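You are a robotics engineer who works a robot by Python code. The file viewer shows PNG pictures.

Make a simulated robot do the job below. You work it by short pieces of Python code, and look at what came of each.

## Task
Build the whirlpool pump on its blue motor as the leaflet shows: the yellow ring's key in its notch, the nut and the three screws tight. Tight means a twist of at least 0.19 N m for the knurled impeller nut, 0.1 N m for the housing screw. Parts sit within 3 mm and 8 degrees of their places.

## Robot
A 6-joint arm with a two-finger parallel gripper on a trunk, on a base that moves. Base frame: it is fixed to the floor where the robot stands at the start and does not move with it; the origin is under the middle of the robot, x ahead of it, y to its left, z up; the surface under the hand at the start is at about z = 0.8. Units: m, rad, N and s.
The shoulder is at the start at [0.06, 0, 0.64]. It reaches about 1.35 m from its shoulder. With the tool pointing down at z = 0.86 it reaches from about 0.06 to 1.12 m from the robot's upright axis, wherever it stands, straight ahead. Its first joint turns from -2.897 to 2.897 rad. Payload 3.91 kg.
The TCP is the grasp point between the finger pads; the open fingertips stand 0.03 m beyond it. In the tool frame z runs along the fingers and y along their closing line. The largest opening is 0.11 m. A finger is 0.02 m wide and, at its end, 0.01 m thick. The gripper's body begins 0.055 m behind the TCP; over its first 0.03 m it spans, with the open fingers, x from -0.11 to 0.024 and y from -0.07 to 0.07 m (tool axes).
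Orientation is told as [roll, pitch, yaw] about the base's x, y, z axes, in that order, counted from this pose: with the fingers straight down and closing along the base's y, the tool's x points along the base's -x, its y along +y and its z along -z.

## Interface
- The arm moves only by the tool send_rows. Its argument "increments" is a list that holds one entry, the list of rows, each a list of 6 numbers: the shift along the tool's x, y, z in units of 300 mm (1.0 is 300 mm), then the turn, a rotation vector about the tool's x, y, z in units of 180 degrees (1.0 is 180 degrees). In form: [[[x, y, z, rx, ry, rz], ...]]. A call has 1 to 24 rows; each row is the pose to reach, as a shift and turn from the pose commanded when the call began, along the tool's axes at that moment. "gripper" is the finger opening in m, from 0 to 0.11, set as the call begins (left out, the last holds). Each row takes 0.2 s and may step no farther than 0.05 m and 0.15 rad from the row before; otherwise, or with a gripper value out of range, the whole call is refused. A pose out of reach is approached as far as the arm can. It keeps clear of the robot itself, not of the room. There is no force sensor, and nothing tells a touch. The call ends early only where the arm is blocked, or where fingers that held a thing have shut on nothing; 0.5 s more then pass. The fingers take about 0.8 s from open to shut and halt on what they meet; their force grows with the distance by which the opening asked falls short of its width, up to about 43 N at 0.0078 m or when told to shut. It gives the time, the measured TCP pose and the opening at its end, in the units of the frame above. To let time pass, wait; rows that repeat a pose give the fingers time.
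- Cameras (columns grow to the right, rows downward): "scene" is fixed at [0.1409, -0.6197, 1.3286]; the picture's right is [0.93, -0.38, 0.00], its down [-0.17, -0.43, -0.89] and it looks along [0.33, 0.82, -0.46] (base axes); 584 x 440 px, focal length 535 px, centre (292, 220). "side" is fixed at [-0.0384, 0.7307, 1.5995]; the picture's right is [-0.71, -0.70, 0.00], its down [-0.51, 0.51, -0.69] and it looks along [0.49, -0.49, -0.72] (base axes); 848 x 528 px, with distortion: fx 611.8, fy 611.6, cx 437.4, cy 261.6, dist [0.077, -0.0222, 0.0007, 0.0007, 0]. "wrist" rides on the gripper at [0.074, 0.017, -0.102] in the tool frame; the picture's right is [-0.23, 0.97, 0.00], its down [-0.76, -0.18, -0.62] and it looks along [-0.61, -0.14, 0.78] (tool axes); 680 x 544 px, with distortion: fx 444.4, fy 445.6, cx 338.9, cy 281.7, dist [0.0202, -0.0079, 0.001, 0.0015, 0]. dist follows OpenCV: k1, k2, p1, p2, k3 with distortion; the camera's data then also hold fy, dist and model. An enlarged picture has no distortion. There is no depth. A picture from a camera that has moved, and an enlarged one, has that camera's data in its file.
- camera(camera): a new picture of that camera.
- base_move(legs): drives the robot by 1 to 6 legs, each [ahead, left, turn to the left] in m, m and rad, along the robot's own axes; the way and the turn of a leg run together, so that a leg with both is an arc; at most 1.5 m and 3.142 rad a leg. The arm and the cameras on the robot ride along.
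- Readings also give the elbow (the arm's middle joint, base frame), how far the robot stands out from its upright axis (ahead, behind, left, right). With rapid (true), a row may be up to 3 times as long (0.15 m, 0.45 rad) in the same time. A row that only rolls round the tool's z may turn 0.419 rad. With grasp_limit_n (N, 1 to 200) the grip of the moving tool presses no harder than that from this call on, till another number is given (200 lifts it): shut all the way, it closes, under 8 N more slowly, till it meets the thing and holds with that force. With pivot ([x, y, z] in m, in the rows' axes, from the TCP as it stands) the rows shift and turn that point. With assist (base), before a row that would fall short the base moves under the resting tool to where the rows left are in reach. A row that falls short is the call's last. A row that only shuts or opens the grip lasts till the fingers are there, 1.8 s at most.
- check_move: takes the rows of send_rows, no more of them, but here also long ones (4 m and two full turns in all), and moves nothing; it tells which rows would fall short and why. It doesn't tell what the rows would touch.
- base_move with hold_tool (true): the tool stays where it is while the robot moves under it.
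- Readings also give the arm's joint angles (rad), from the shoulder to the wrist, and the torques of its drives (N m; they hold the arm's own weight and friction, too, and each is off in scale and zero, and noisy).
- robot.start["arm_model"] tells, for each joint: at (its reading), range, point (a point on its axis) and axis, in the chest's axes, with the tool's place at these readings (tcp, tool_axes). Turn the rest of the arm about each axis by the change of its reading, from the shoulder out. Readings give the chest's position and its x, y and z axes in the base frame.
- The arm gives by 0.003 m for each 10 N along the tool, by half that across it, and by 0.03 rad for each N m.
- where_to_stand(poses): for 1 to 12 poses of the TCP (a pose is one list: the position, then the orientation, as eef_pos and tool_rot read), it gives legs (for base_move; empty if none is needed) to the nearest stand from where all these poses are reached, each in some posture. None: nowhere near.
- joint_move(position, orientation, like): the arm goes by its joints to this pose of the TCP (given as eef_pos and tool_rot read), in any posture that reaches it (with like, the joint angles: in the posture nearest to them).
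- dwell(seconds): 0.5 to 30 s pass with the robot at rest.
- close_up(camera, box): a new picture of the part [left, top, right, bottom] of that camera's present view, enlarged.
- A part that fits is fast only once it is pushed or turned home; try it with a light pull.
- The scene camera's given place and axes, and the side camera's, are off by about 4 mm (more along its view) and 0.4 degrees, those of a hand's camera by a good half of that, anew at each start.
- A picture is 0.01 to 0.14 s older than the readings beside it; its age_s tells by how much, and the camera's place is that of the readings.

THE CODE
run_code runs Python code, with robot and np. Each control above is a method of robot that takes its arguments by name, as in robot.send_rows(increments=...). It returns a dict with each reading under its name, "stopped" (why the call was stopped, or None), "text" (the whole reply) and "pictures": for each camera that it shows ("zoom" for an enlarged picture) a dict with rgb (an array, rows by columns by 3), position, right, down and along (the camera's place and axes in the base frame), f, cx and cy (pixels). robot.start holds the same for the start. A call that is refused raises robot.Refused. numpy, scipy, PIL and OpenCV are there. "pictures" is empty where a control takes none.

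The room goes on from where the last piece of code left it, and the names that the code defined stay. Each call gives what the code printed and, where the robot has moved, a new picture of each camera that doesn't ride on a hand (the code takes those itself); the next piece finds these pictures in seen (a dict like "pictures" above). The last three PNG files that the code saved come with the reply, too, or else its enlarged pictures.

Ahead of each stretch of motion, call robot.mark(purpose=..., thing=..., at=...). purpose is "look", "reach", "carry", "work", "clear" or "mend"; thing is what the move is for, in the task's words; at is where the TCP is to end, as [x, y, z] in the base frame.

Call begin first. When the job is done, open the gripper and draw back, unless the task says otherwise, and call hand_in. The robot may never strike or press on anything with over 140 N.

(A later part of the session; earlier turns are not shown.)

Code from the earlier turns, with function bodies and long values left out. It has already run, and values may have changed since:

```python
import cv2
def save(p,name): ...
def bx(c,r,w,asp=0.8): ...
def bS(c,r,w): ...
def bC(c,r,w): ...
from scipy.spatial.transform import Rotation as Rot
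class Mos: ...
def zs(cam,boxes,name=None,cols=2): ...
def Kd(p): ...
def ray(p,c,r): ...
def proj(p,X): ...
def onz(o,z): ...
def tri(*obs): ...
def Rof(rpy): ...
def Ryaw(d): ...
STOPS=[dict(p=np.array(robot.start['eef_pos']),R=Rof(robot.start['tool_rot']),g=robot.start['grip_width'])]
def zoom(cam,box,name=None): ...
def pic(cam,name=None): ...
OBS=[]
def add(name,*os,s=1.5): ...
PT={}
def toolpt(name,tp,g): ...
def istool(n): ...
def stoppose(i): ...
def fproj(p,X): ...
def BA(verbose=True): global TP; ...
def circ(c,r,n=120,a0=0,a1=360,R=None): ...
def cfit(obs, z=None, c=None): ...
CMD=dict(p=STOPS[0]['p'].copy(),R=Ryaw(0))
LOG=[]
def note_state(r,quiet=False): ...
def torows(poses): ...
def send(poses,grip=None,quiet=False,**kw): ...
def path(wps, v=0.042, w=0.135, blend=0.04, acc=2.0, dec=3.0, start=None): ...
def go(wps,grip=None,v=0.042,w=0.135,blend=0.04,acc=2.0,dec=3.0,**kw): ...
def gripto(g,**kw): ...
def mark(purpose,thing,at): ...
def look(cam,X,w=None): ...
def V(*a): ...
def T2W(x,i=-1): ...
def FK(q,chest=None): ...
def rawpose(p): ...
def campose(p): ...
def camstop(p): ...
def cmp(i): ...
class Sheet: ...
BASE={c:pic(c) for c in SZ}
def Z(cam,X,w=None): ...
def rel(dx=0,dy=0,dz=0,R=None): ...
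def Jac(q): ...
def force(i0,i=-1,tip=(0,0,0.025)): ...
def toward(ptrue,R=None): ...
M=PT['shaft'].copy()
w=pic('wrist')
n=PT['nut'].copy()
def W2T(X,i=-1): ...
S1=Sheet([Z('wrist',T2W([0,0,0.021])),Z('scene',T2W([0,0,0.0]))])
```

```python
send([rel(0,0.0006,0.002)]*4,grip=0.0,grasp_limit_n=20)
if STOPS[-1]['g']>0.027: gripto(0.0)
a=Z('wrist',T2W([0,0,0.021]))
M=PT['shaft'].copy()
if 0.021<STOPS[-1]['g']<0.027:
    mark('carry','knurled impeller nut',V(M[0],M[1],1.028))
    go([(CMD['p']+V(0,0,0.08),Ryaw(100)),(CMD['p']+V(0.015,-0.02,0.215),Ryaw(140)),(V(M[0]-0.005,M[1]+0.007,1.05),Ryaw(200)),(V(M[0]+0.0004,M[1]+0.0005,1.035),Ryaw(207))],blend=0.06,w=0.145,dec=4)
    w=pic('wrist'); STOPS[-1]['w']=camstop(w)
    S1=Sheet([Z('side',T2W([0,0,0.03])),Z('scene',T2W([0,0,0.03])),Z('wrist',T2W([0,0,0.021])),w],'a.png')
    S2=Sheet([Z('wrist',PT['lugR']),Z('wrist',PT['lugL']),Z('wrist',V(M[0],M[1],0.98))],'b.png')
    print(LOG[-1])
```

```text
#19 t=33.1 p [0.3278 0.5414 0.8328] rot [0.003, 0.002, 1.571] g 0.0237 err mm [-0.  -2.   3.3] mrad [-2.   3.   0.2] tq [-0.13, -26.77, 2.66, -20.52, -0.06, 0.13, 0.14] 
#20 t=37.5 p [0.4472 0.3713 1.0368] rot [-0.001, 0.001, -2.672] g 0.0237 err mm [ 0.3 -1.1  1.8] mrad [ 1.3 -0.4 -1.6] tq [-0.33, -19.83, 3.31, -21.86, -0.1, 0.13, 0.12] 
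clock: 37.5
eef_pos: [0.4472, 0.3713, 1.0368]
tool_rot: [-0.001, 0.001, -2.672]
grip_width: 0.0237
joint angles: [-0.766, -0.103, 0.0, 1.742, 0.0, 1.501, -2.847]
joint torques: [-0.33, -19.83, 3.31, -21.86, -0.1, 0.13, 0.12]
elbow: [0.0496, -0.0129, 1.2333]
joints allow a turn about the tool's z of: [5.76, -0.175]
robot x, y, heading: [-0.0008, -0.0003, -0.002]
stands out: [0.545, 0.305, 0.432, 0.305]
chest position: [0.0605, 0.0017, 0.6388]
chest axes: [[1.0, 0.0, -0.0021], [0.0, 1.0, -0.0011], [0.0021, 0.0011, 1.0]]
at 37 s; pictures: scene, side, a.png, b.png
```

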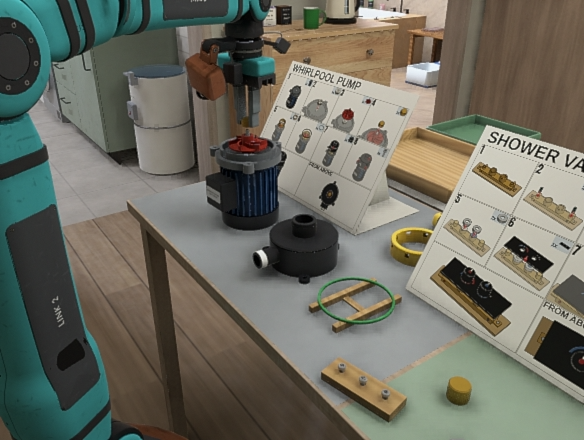

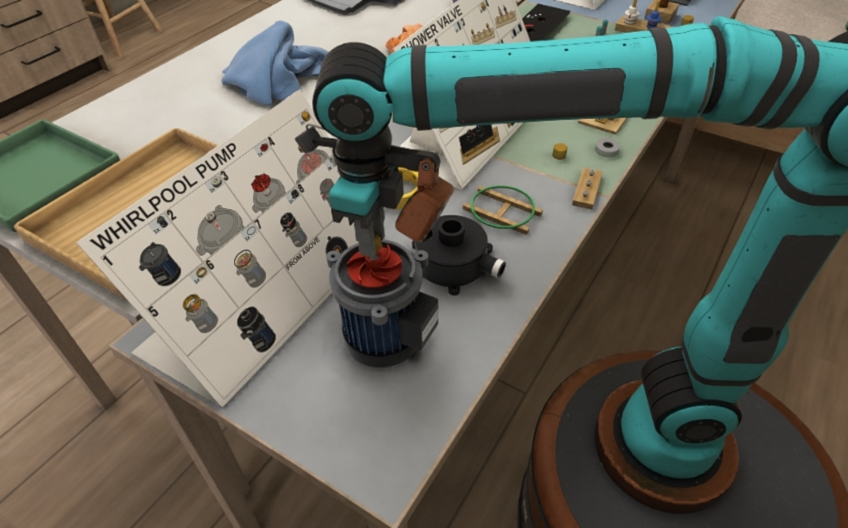

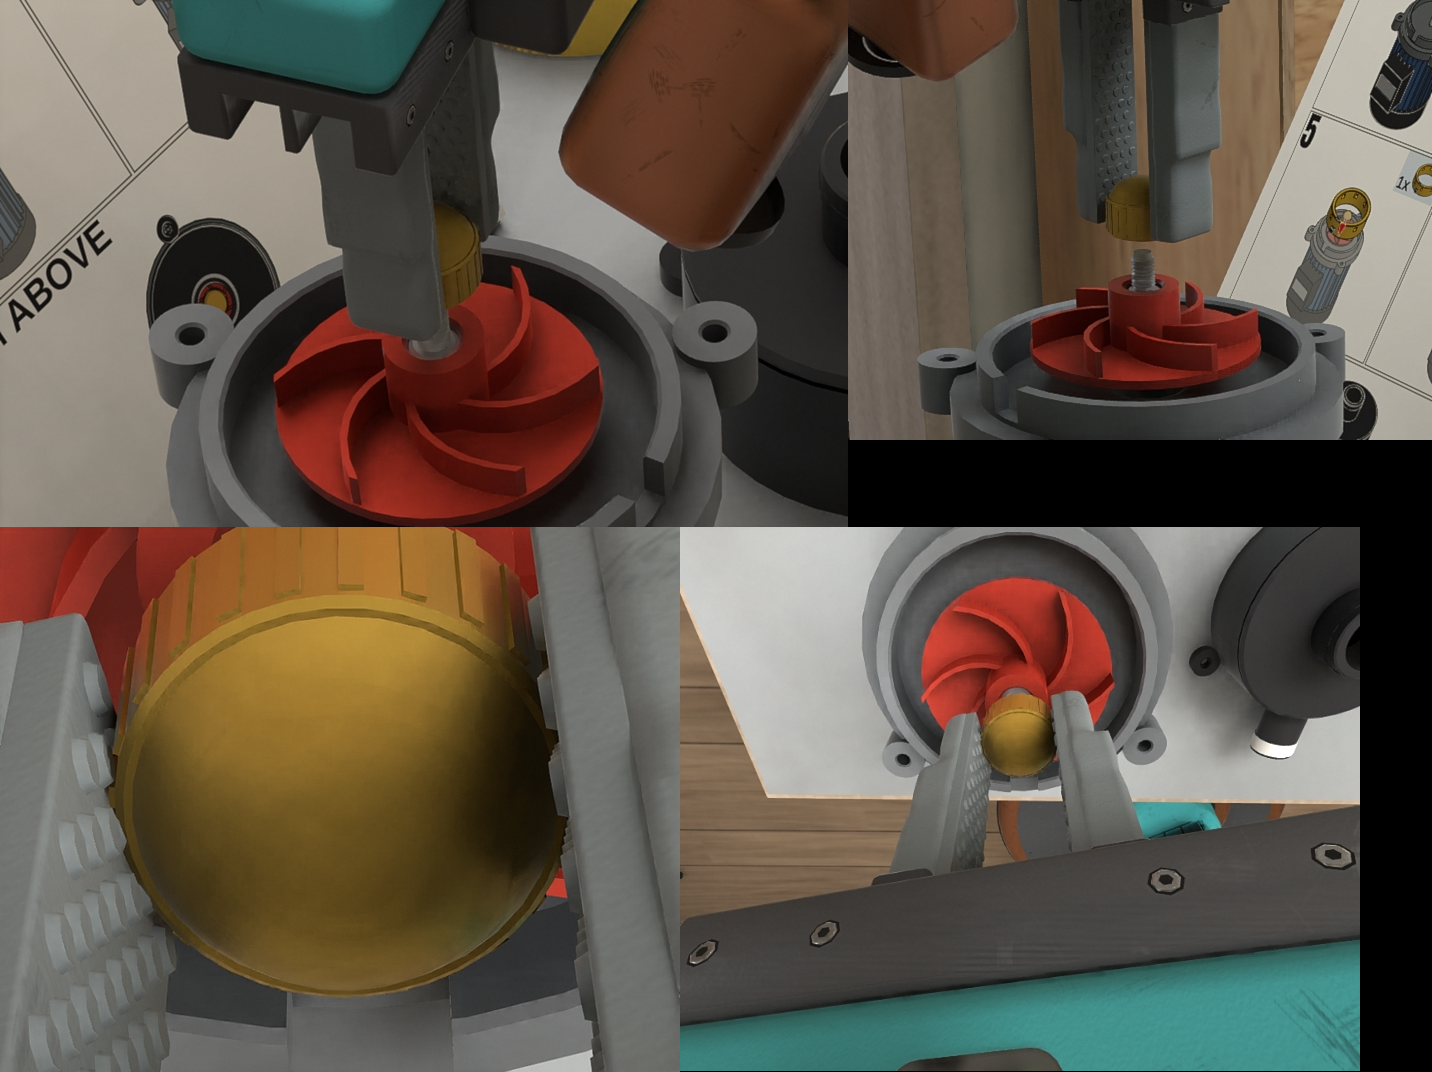

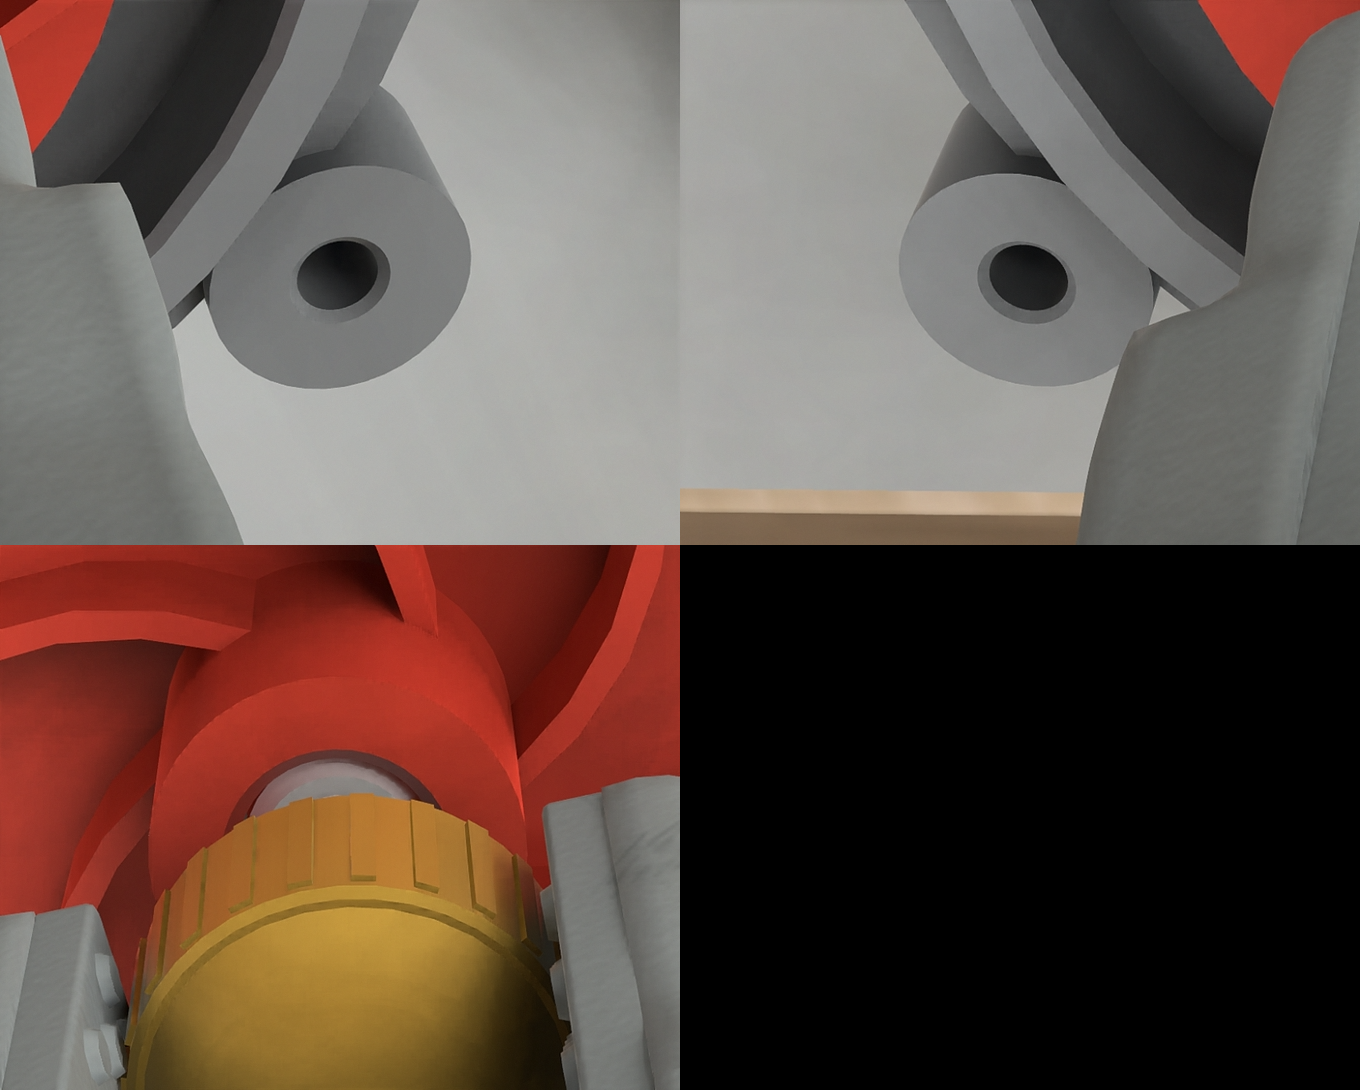

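```python
add('lugR',S2(340,280)); add('lugL',S2(1026,282)); add('hlugL',S1(1204,662),s=0.7)
add('nutH',S1(341,796),s=2); add('nutH',S1(1143,198),s=3)
add('f++',S1(82,611),s=1e3)
OBS.pop()
BA(); cmp(20); M=PT['shaft'].copy(); print(PT['nutH'],M,W2T(PT['nutH']))
nh=PT['nutH']
S3=Sheet([S1.ps[0],S1.ps[1],S2.ps[2]])
S3.draw([circ(nh,0.0125,40),circ(nh-[0,0,0.0115],0.0125,40),circ([M[0],M[1],0.9845],0.012,40)],'a.png')
```

```text
scene [ 0.0047 -0.0014 -0.0021 -0.0007 -0.0004  0.0093]
side [ 0.0019 -0.0011  0.0024 -0.0014  0.0023 -0.0015]
wrist [-0.0016  0.0027  0.0035 -0.0005  0.0031 -0.    ]
TP [ 0.0232  0.0252  0.0458 -0.0631  0.0098  0.0004  0.0303] rms 0.47247419523408785
  res hlugR side 0 [-2.9905 -0.5733]
  res hubH side 13 [-3.3023 -1.2929]
  res hlugL wrist 20 [1.4504 0.9991]
stop 10 [ 0.0006  0.0005  0.0011 -0.     -0.      0.0005]
stop 13 [ 0.0019  0.0007  0.0002  0.0002 -0.001  -0.0002]
stop 17 [ 0.0002 -0.0005  0.      0.0002  0.0007 -0.0001]
stop 20 [-0.002   0.0004  0.0003  0.0003  0.0003  0.    ]
20 eef [-0.3 -0.3 -0. ] [ 2.  -0.4 -0.3] cmd [-0.6  0.7 -1.8] [0.7 0.1 1.4] cam [ 0.8 -0.4 -0.4] [ 0.2  1.1 -0.2]
[0.4471 0.3716 1.0145] [0.4463 0.3718 0.9963] [-0.0003 -0.0002  0.0223]
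at 37 s; pictures: a.png
```

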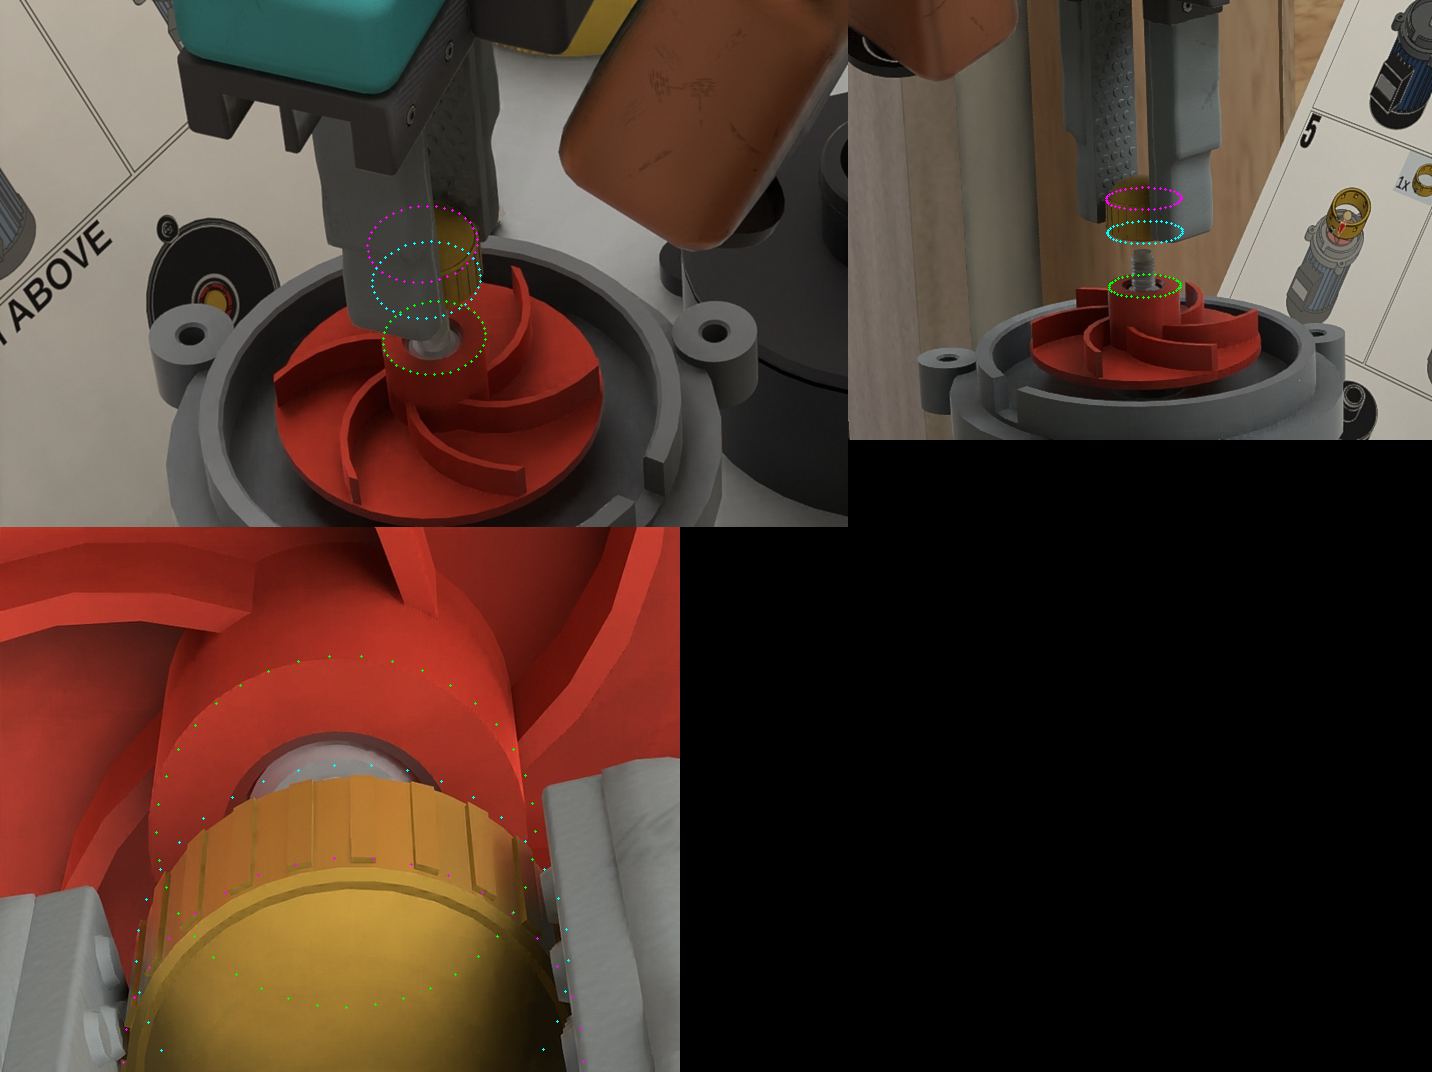

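```python
go([rel(-0.0009,0.0002,-0.004),rel(-0.0009,0.0002,-0.0125)],v=0.004,blend=0.002,acc=1,dec=2); print(force(20))
S1=Sheet([Z('scene',V(M[0],M[1],0.99)),Z('wrist',T2W([0,0,0.035]),150)],'a.png')
```

```text
#21 t=38.7 p [0.4449 0.3717 1.0274] rot [-0.003, 0.003, -2.672] g 0.0237 err mm [-1.1 -0.9  4.9] mrad [ 4.  -1.3 -1.6] tq [-1.16, -16.87, 2.72, -19.36, 0.18, 0.64, 0.18] 
[2.3 0.5 4.7]
at 39 s; pictures: scene, side, a.png
```

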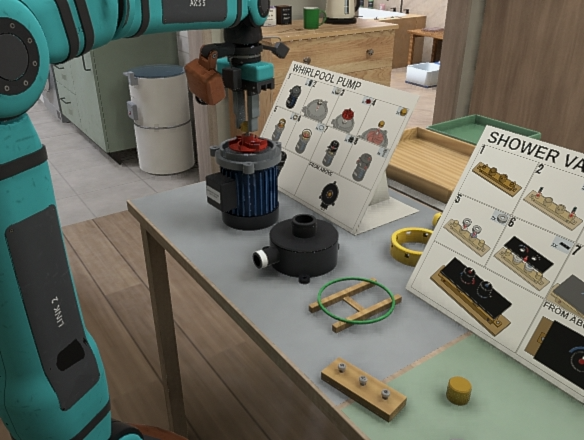

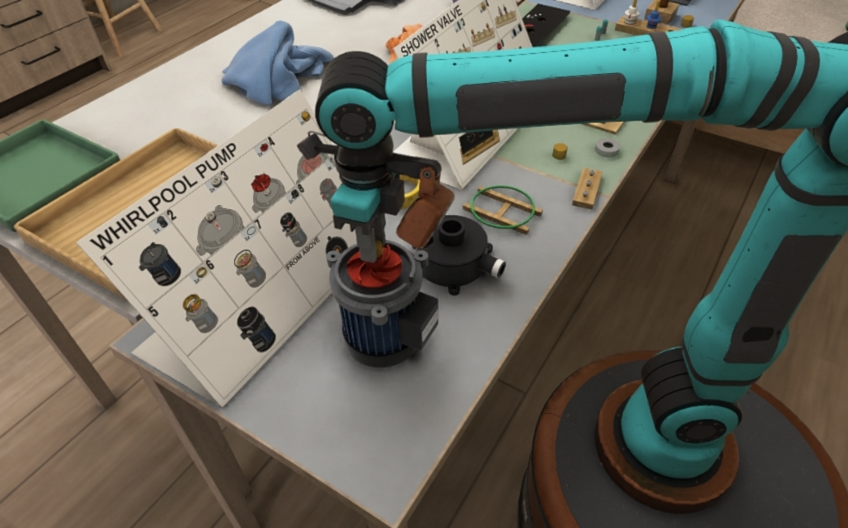

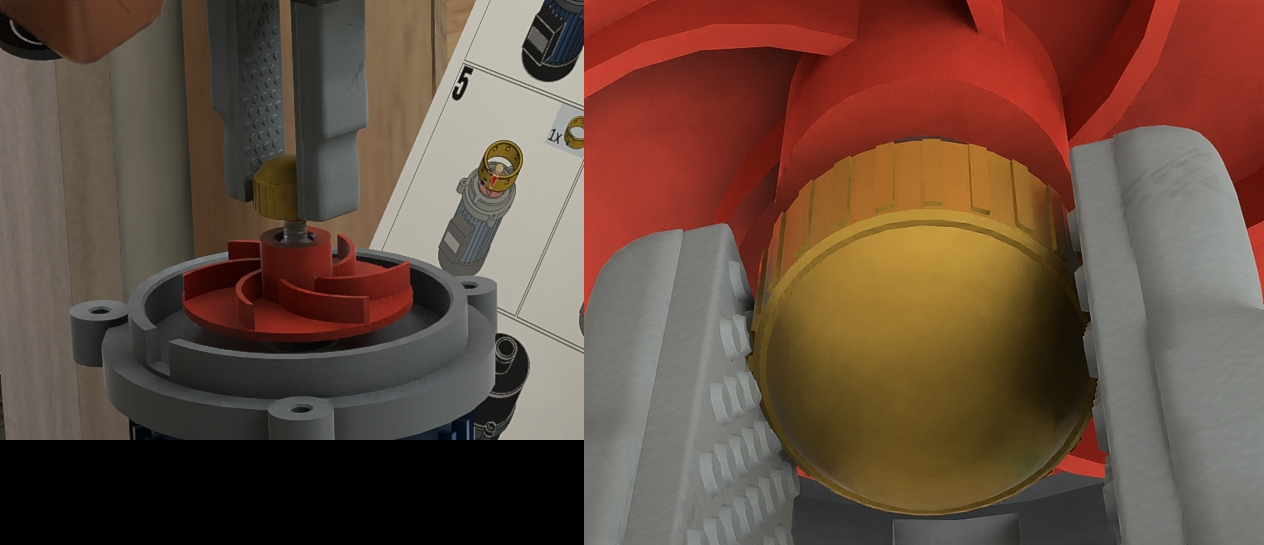

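```python
def roll(deg,grip=None,step=0.40,lead=0,dz=0.0,ease=True,quiet=False,**kw):
    # positive = clockwise seen from above (about tool z)
    a=np.radians(deg); n=int(np.ceil(abs(a)/step+(1 if ease else 0)))
    wv=np.ones(n)
    if ease and n>2: wv[0]=wv[-1]=0.5
    f=np.concatenate([np.zeros(lead),np.cumsum(wv)/wv.sum()])
    rows=[[0,0,round(float(dz*x/0.3),7),0,0,round(float(a*x/np.pi),7)] for x in f]
    if grip is not None: kw['gripper']=float(grip)
    r=robot.send_rows(increments=[rows],**kw)
    CMD['p']=CMD['p']+CMD['R']@V(0,0,dz); CMD['R']=CMD['R']@Rot.from_rotvec([0,0,a]).as_matrix(); note_state(r,quiet); LOG.append(r['text'])
    if r['stopped']: print(r['text'])
    return r
NBOX=bx(*proj(BASE['scene'],V(M[0],M[1],0.99))[0],98,440/584)
def nutz():
    p=zoom('scene',NBOX); hsv=cv2.cvtColor(p['rgb'],cv2.COLOR_RGB2HSV).astype(int)
    m=(hsv[...,0]>=17)&(hsv[...,0]<=30)&(hsv[...,1]>165)
    zs_=np.arange(0.975,1.03,0.0001); uv=proj(p,[[M[0]-0.005,M[1]-0.0115,z] for z in zs_]).round().astype(int)
    on=zs_[m[uv[:,1],uv[:,0]]]
    return p,(round(on.min(),4),round(on.max(),4)) if len(on) else None
p0,z0=nutz(); print(z0)
mark('work','knurled impeller nut',V(M[0],M[1],1.018))
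roll(325); print(force(20))
p1,z1=nutz(); print(z1)
S1=Sheet([p0,p1,Z('wrist',T2W([0,0,0.035]),150),Z('side',V(M[0],M[1],0.99))],'a.png')
```

```text
(np.float64(0.995), np.float64(1.0157))
#22 t=42.5 p [0.4449 0.3719 1.0234] rot [0.002, -0.002, -2.058] g 0.0237 err mm [-1.1 -0.7  0.9] mrad [-2.7 -0.8  1.5] tq [-0.66, -20.91, 3.03, -20.52, 0.05, 1.22, 0.11] 
[3.8 2.8 0.7]
(np.float64(0.9916), np.float64(1.012))
at 43 s; pictures: scene, side, a.png
```

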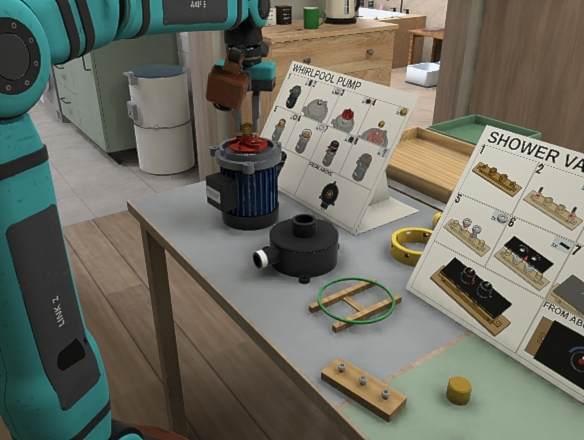

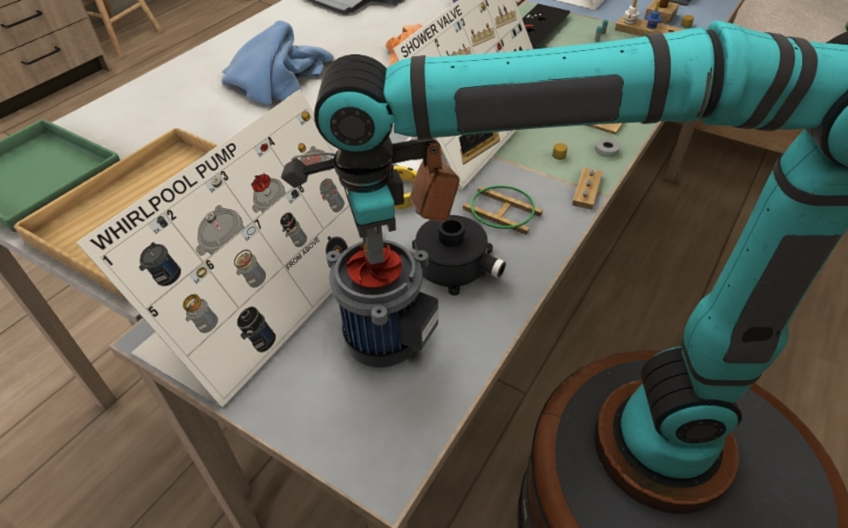

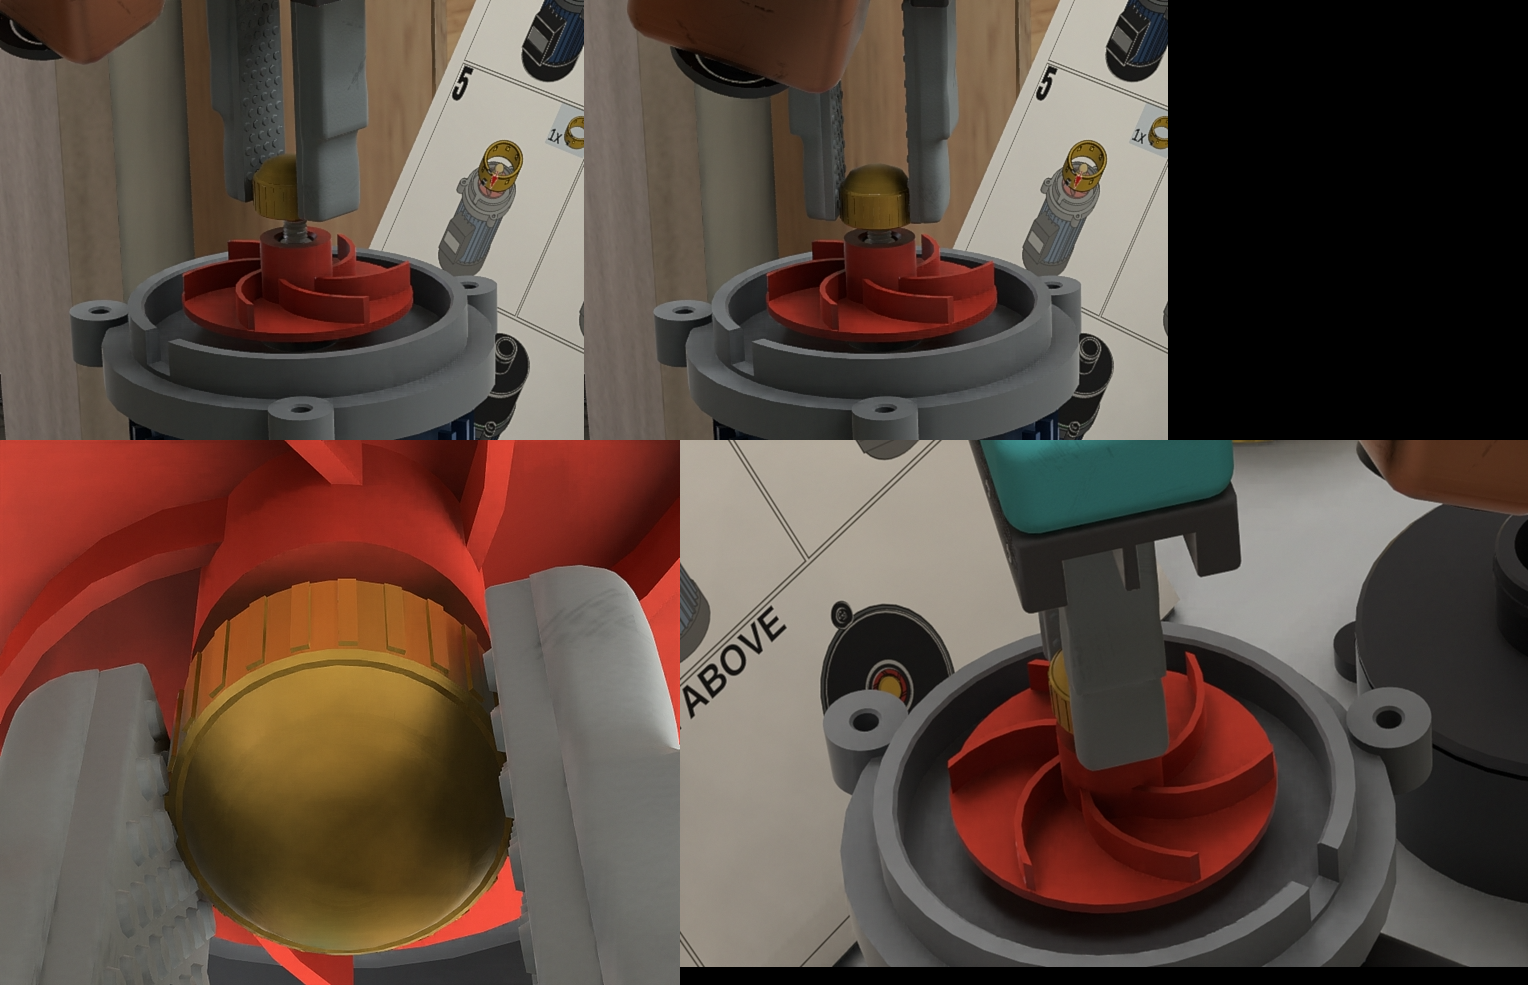

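```python
send([rel(0.0005,0.0003,-0.0005)]*2,grip=0.036)
roll(-325)
p0,z0=nutz(); print(z0)
gripto(0.0,grasp_limit_n=20)
try:
    roll(325,dz=0.0035)
except robot.Refused as e:
    print('refused',e)
    roll(325,dz=0.0035,rapid=True)
print(force(20))
p1,z1=nutz(); print(z1)
S1=Sheet([p0,p1,Z('wrist',T2W([0,0,0.035]),150)],'a.png',cols=3)
```

```text
#23 t=43.3 p [0.4455 0.3719 1.0242] rot [0.002, -0.004, -2.06] g 0.0357 err mm [-1.  -1.   2.2] mrad [-4.5  0.1 -0.5] tq [-0.59, -19.26, 3.08, -22.65, -0.14, 0.38, 0.08] 
#24 t=47.7 p [0.4464 0.372  1.0245] rot [0.003, -0.002, -2.671] g 0.0357 err mm [-0.1 -0.9  2.5] mrad [-3.6  0.4 -0.6] tq [-1.3, -19.0, 3.37, -22.09, -0.05, 0.29, 0.28] 
(np.float64(0.9906), np.float64(1.0109))
#25 t=49.1 p [0.4463 0.3717 1.0246] rot [0.004, 0.003, -2.67] g 0.0237 err mm [-0.2 -1.2  2.6] mrad [-2.2 -4.5  0.3] tq [-2.35, -18.42, 2.57, -21.42, 0.51, 0.28, 0.23] 
#26 t=52.8 p [0.4463 0.3729 1.0233] rot [0.005, -0.003, -2.064] g 0.0235 err mm [-0.2  0.   4.8] mrad [-5.  -3.  -4.5] tq [-1.93, -16.49, 2.98, -18.61, 0.52, 0.29, 0.22] 
[ 2.3 -1.5  6. ]
(np.float64(0.9892), np.float64(1.0093))
at 53 s; pictures: scene, side, a.png
```

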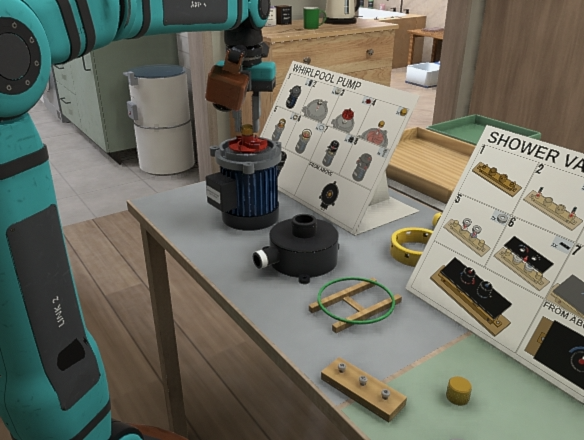

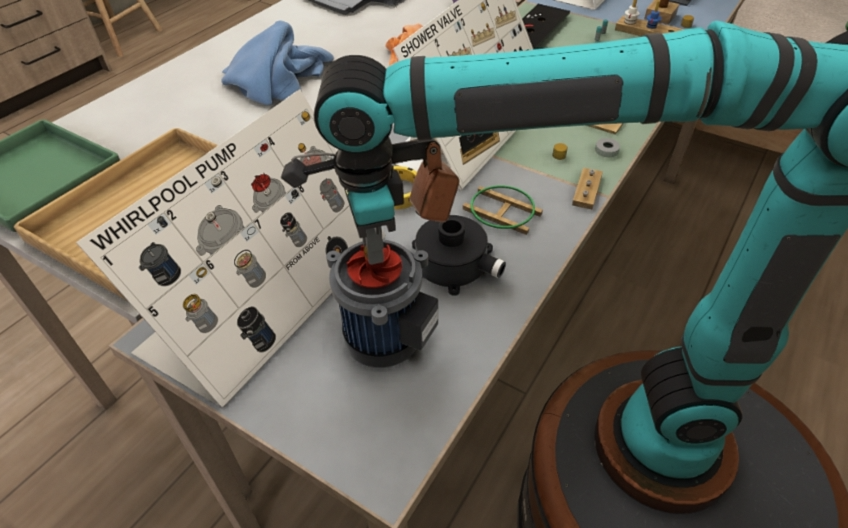

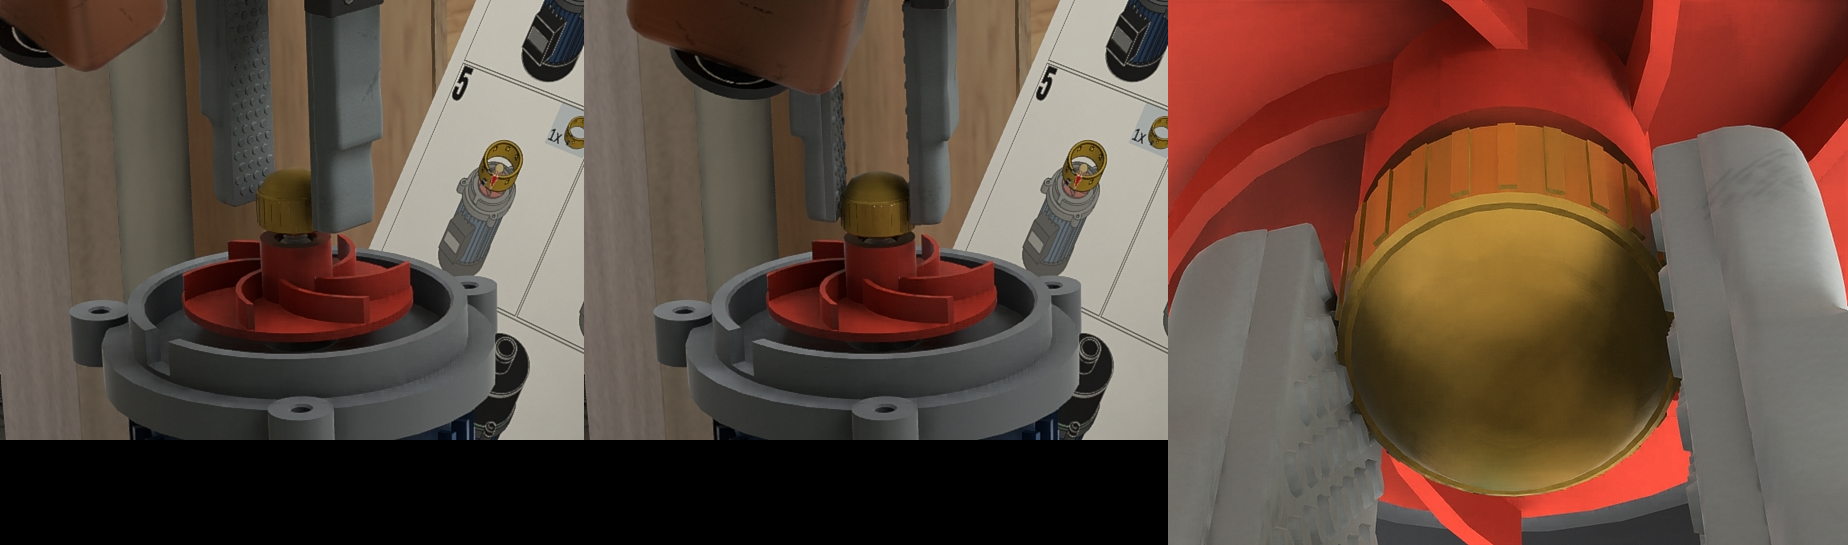

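```python
def knurl(): return zoom('wrist',bx(339,200,114))
ps=[]
for k in range(2):
    send([rel(0.0005,-0.0003,0.0) if k==0 else rel()],grip=0.036,quiet=True)
    roll(-325,quiet=True)
    gripto(0.0,grasp_limit_n=12); k0=knurl()
    roll(325,dz=0.0014); print(force(20),STOPS[-1]['q'])
    p1,z1=nutz(); print(z1); ps+=[p1,k0,knurl()]
    if STOPS[-1]['tq'][6]>0.33 or z1[0]<0.9858: break
S1=Sheet(ps,'a.png',cols=3)
```

```text
#29 t=58.9 p [0.4447 0.3718 1.0216] rot [0.0, -0.003, -2.669] g 0.0243 err mm [-2.3 -0.8  3.1] mrad [-1.4  2.7  1.4] tq [-0.16, -18.48, 3.13, -22.69, -0.35, -0.14, 0.04] 
#30 t=62.7 p [0.4467 0.3714 1.0197] rot [-0.004, -0.002, -2.064] g 0.0242 err mm [-0.3 -1.2  2.6] mrad [ 0.1  4.5 -4.5] tq [0.52, -17.73, 2.87, -22.28, -0.42, -0.19, 0.17] 
[-2.1 -0.1  0.8] [-0.766 -0.103  0.     1.773  0.002  1.471  2.829]
(np.float64(0.9882), np.float64(1.0082))
#33 t=68.3 p [0.4458 0.3729 1.0196] rot [-0.002, -0.004, -2.67] g 0.0246 err mm [-1.2  0.3  2.5] mrad [-0.   4.5  0.3] tq [0.48, -20.04, 2.78, -23.65, -0.39, 0.04, 0.16] 
#34 t=72.1 p [0.445  0.371  1.0188] rot [-0.002, 0.001, -2.063] g 0.0245 err mm [-2.  -1.6  3.1] mrad [ 1.8  1.3 -3.5] tq [1.34, -19.45, 2.82, -21.15, -0.89, 0.82, 0.19] 
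[-0.3  4.4  0.8] [-0.766 -0.105  0.     1.775  0.002  1.468  2.831]
(np.float64(0.9868), np.float64(1.0072))
at 72 s; pictures: scene, side, a.png
```

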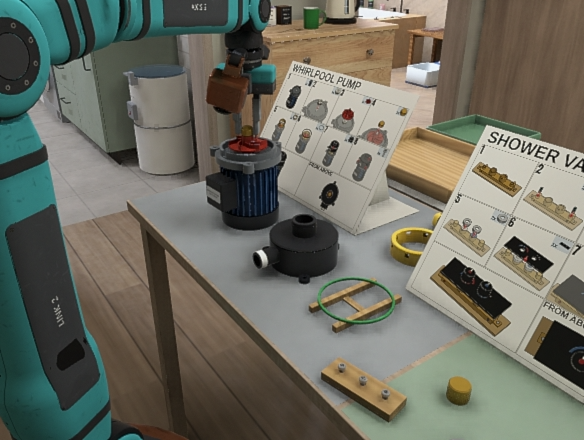

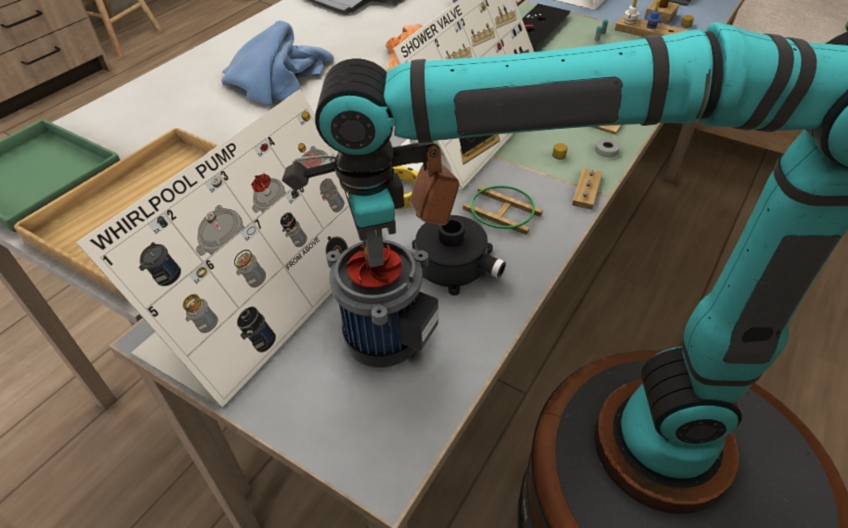

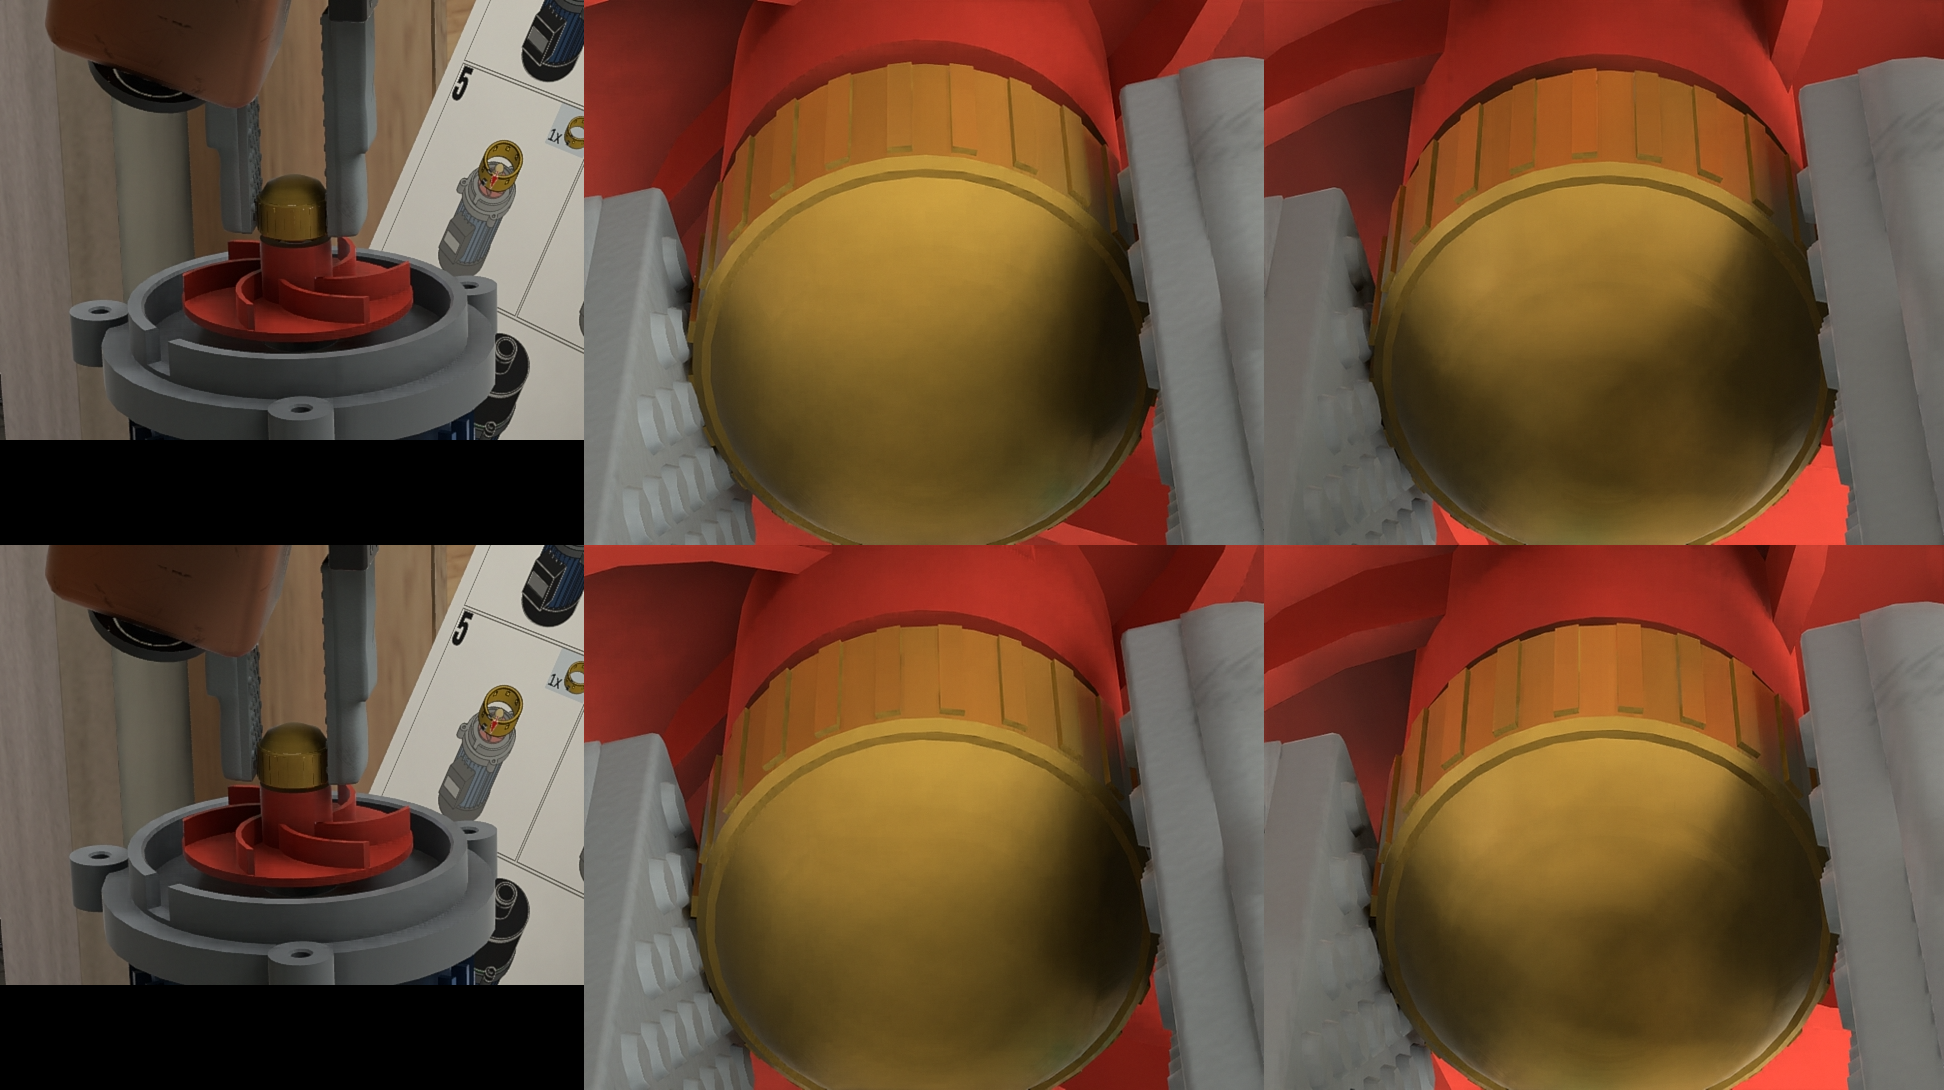

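```python
ps=[]
send([rel(0,0.0003,0)],grip=0.036,quiet=True)
roll(-325,quiet=True)
gripto(0.0,grasp_limit_n=12); k0=knurl()
roll(325,dz=0.0011); print(force(20),STOPS[-1]['q'])
p1,z1=nutz(); print(z1); ps+=[p1,k0,knurl()]
S1=Sheet(ps,'a.png',cols=3)
save(cv2.resize(p1['rgb'][160:300,220:380],None,fx=5,fy=5,interpolation=cv2.INTER_CUBIC),'b.png')
```

```text
#37 t=77.8 p [0.4465 0.3726 1.0176] rot [0.0, -0.006, -2.667] g 0.0246 err mm [-0.5 -0.3  1.9] mrad [-2.7  5.3  3.4] tq [0.95, -19.09, 2.76, -21.68, -0.56, 0.48, 0.12] 
#38 t=81.6 p [0.4452 0.3722 1.0169] rot [0.003, -0.005, -2.06] g 0.024 err mm [-1.8 -0.7  2.3] mrad [-5.8 -0.3 -0.5] tq [0.24, -17.5, 2.86, -22.68, -0.31, -0.21, 0.18] 
[-1.9 -0.5  0.4] [-0.77  -0.103  0.     1.778 -0.003  1.468  2.829]
(np.float64(0.9861), np.float64(1.0062))
at 82 s; pictures: scene, side, a.png, b.png
```

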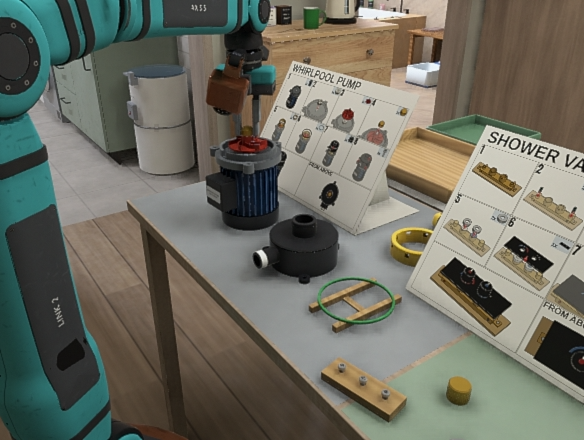

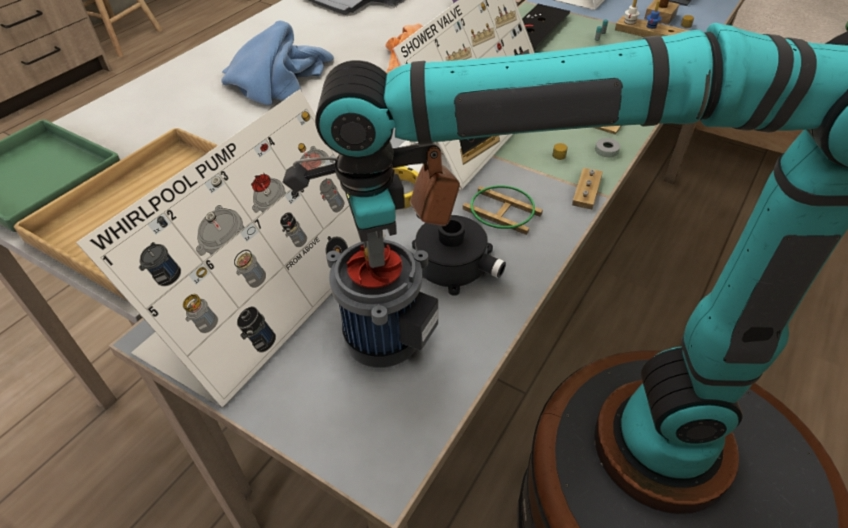

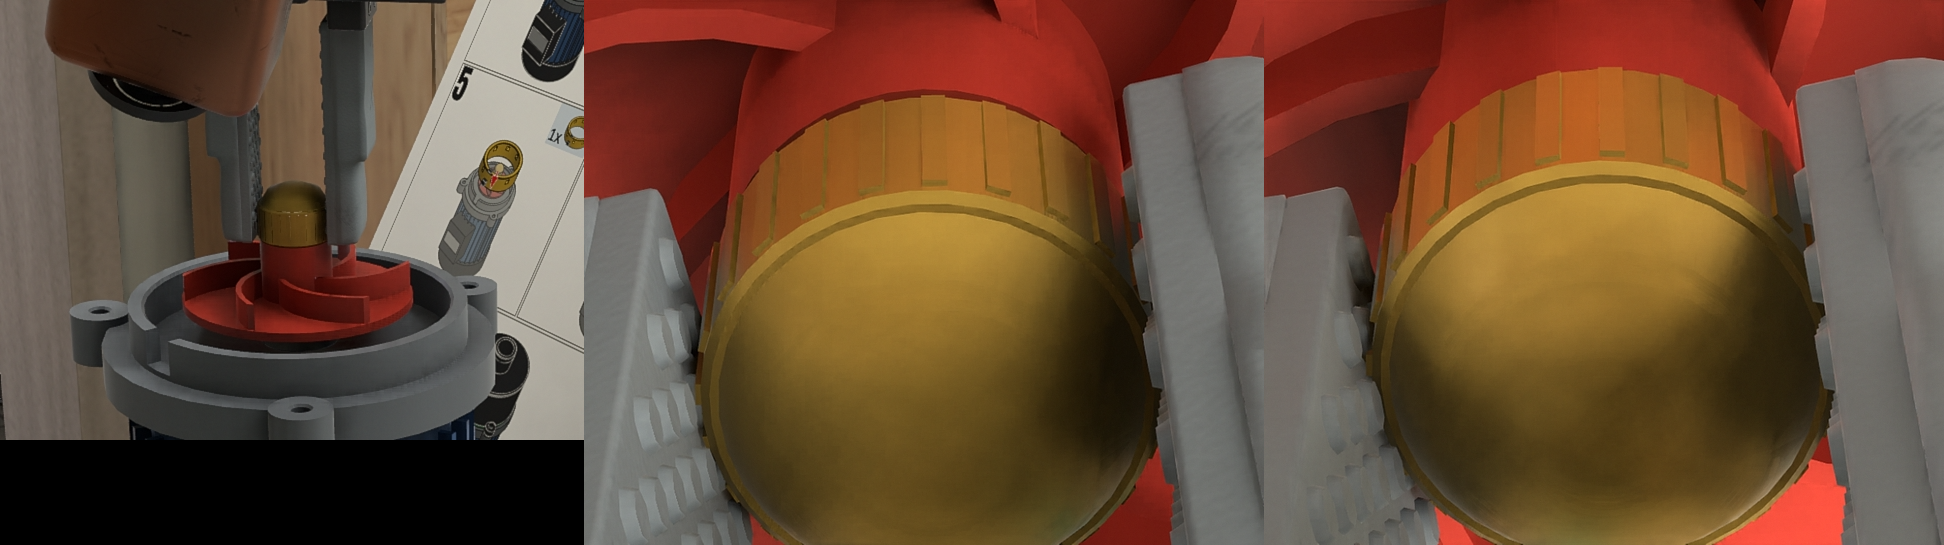

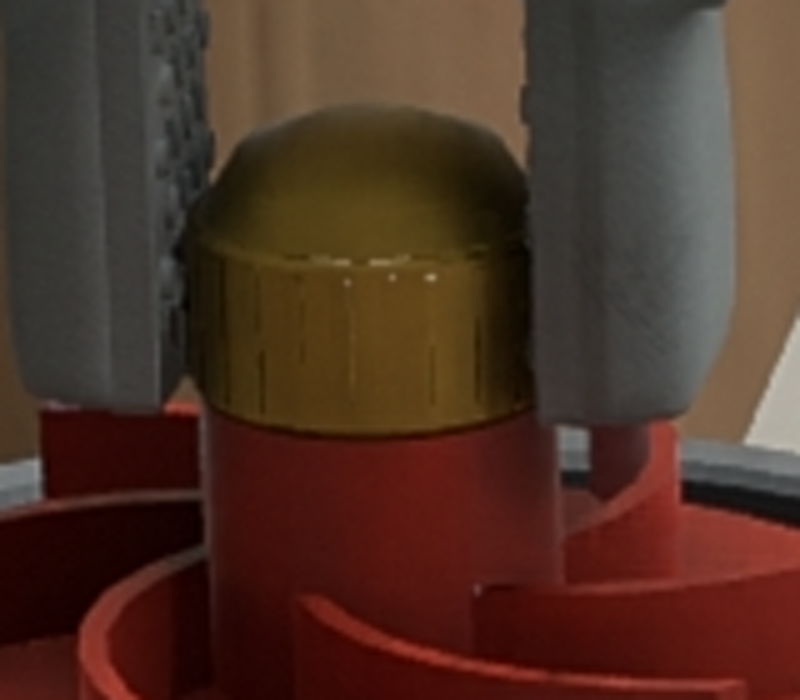

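```python
send([rel()],grip=0.036,quiet=True)
roll(-325,quiet=True)
gripto(0.0,grasp_limit_n=18); ps=[knurl()]
turned=0
for k in range(5):
    roll(65,dz=0.0001); turned+=65; print(turned,STOPS[-1]['q'][6]); ps.append(knurl())
    if STOPS[-1]['tq'][6]>0.32: break
p1,z1=nutz(); print(z1)
S1=Sheet(ps[-5:]+[p1],'a.png',cols=3)
```

```text
#41 t=87.0 p [0.4473 0.3716 1.0171] rot [-0.002, -0.004, -2.667] g 0.024 err mm [ 0.3 -1.3  2.5] mrad [-0.   4.5  3.3] tq [-0.6, -21.03, 3.08, -20.25, 0.08, 1.03, 0.1] 
#42 t=88.4 p [0.4471 0.371  1.0169] rot [0.005, 0.0, 2.479] g 0.024 err mm [ 0.1 -1.9  2.4] mrad [-3.9  3.1  0.6] tq [-1.68, -18.65, 2.88, -21.86, 0.58, 0.01, 0.14] 
65 -1.712
#43 t=90.1 p [0.4466 0.371  1.0166] rot [0.002, 0.0, 1.341] g 0.0237 err mm [-0.4 -1.9  2.2] mrad [ 0.5  1.9 -2.9] tq [-0.68, -19.73, 3.18, -23.42, -0.5, -0.59, 0.08] 
130 -0.574
#44 t=91.7 p [0.4452 0.372  1.0165] rot [0.002, 0.003, 0.212] g 0.0244 err mm [-1.8 -0.9  2.2] mrad [1.3 3.4 2.6] tq [0.0, -19.32, 2.33, -21.99, -0.43, 0.14, 0.21] 
195 0.555
#45 t=93.2 p [0.4457 0.3718 1.0168] rot [-0.001, 0.004, -0.923] g 0.0244 err mm [-1.3 -1.1  2.6] mrad [2.6 3.2 2. ] tq [0.03, -18.68, 2.81, -22.35, -0.26, 0.0, 0.19] 
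260 1.688
#46 t=94.6 p [0.4457 0.3724 1.0166] rot [-0.001, -0.001, -2.061] g 0.0239 err mm [-1.3 -0.5  2.5] mrad [-0.4  1.4 -1.5] tq [0.8, -18.62, 2.35, -23.12, -0.49, -0.02, 0.09] 
325 2.827
(np.float64(0.9857), np.float64(1.0055))
at 95 s; pictures: scene, side
```

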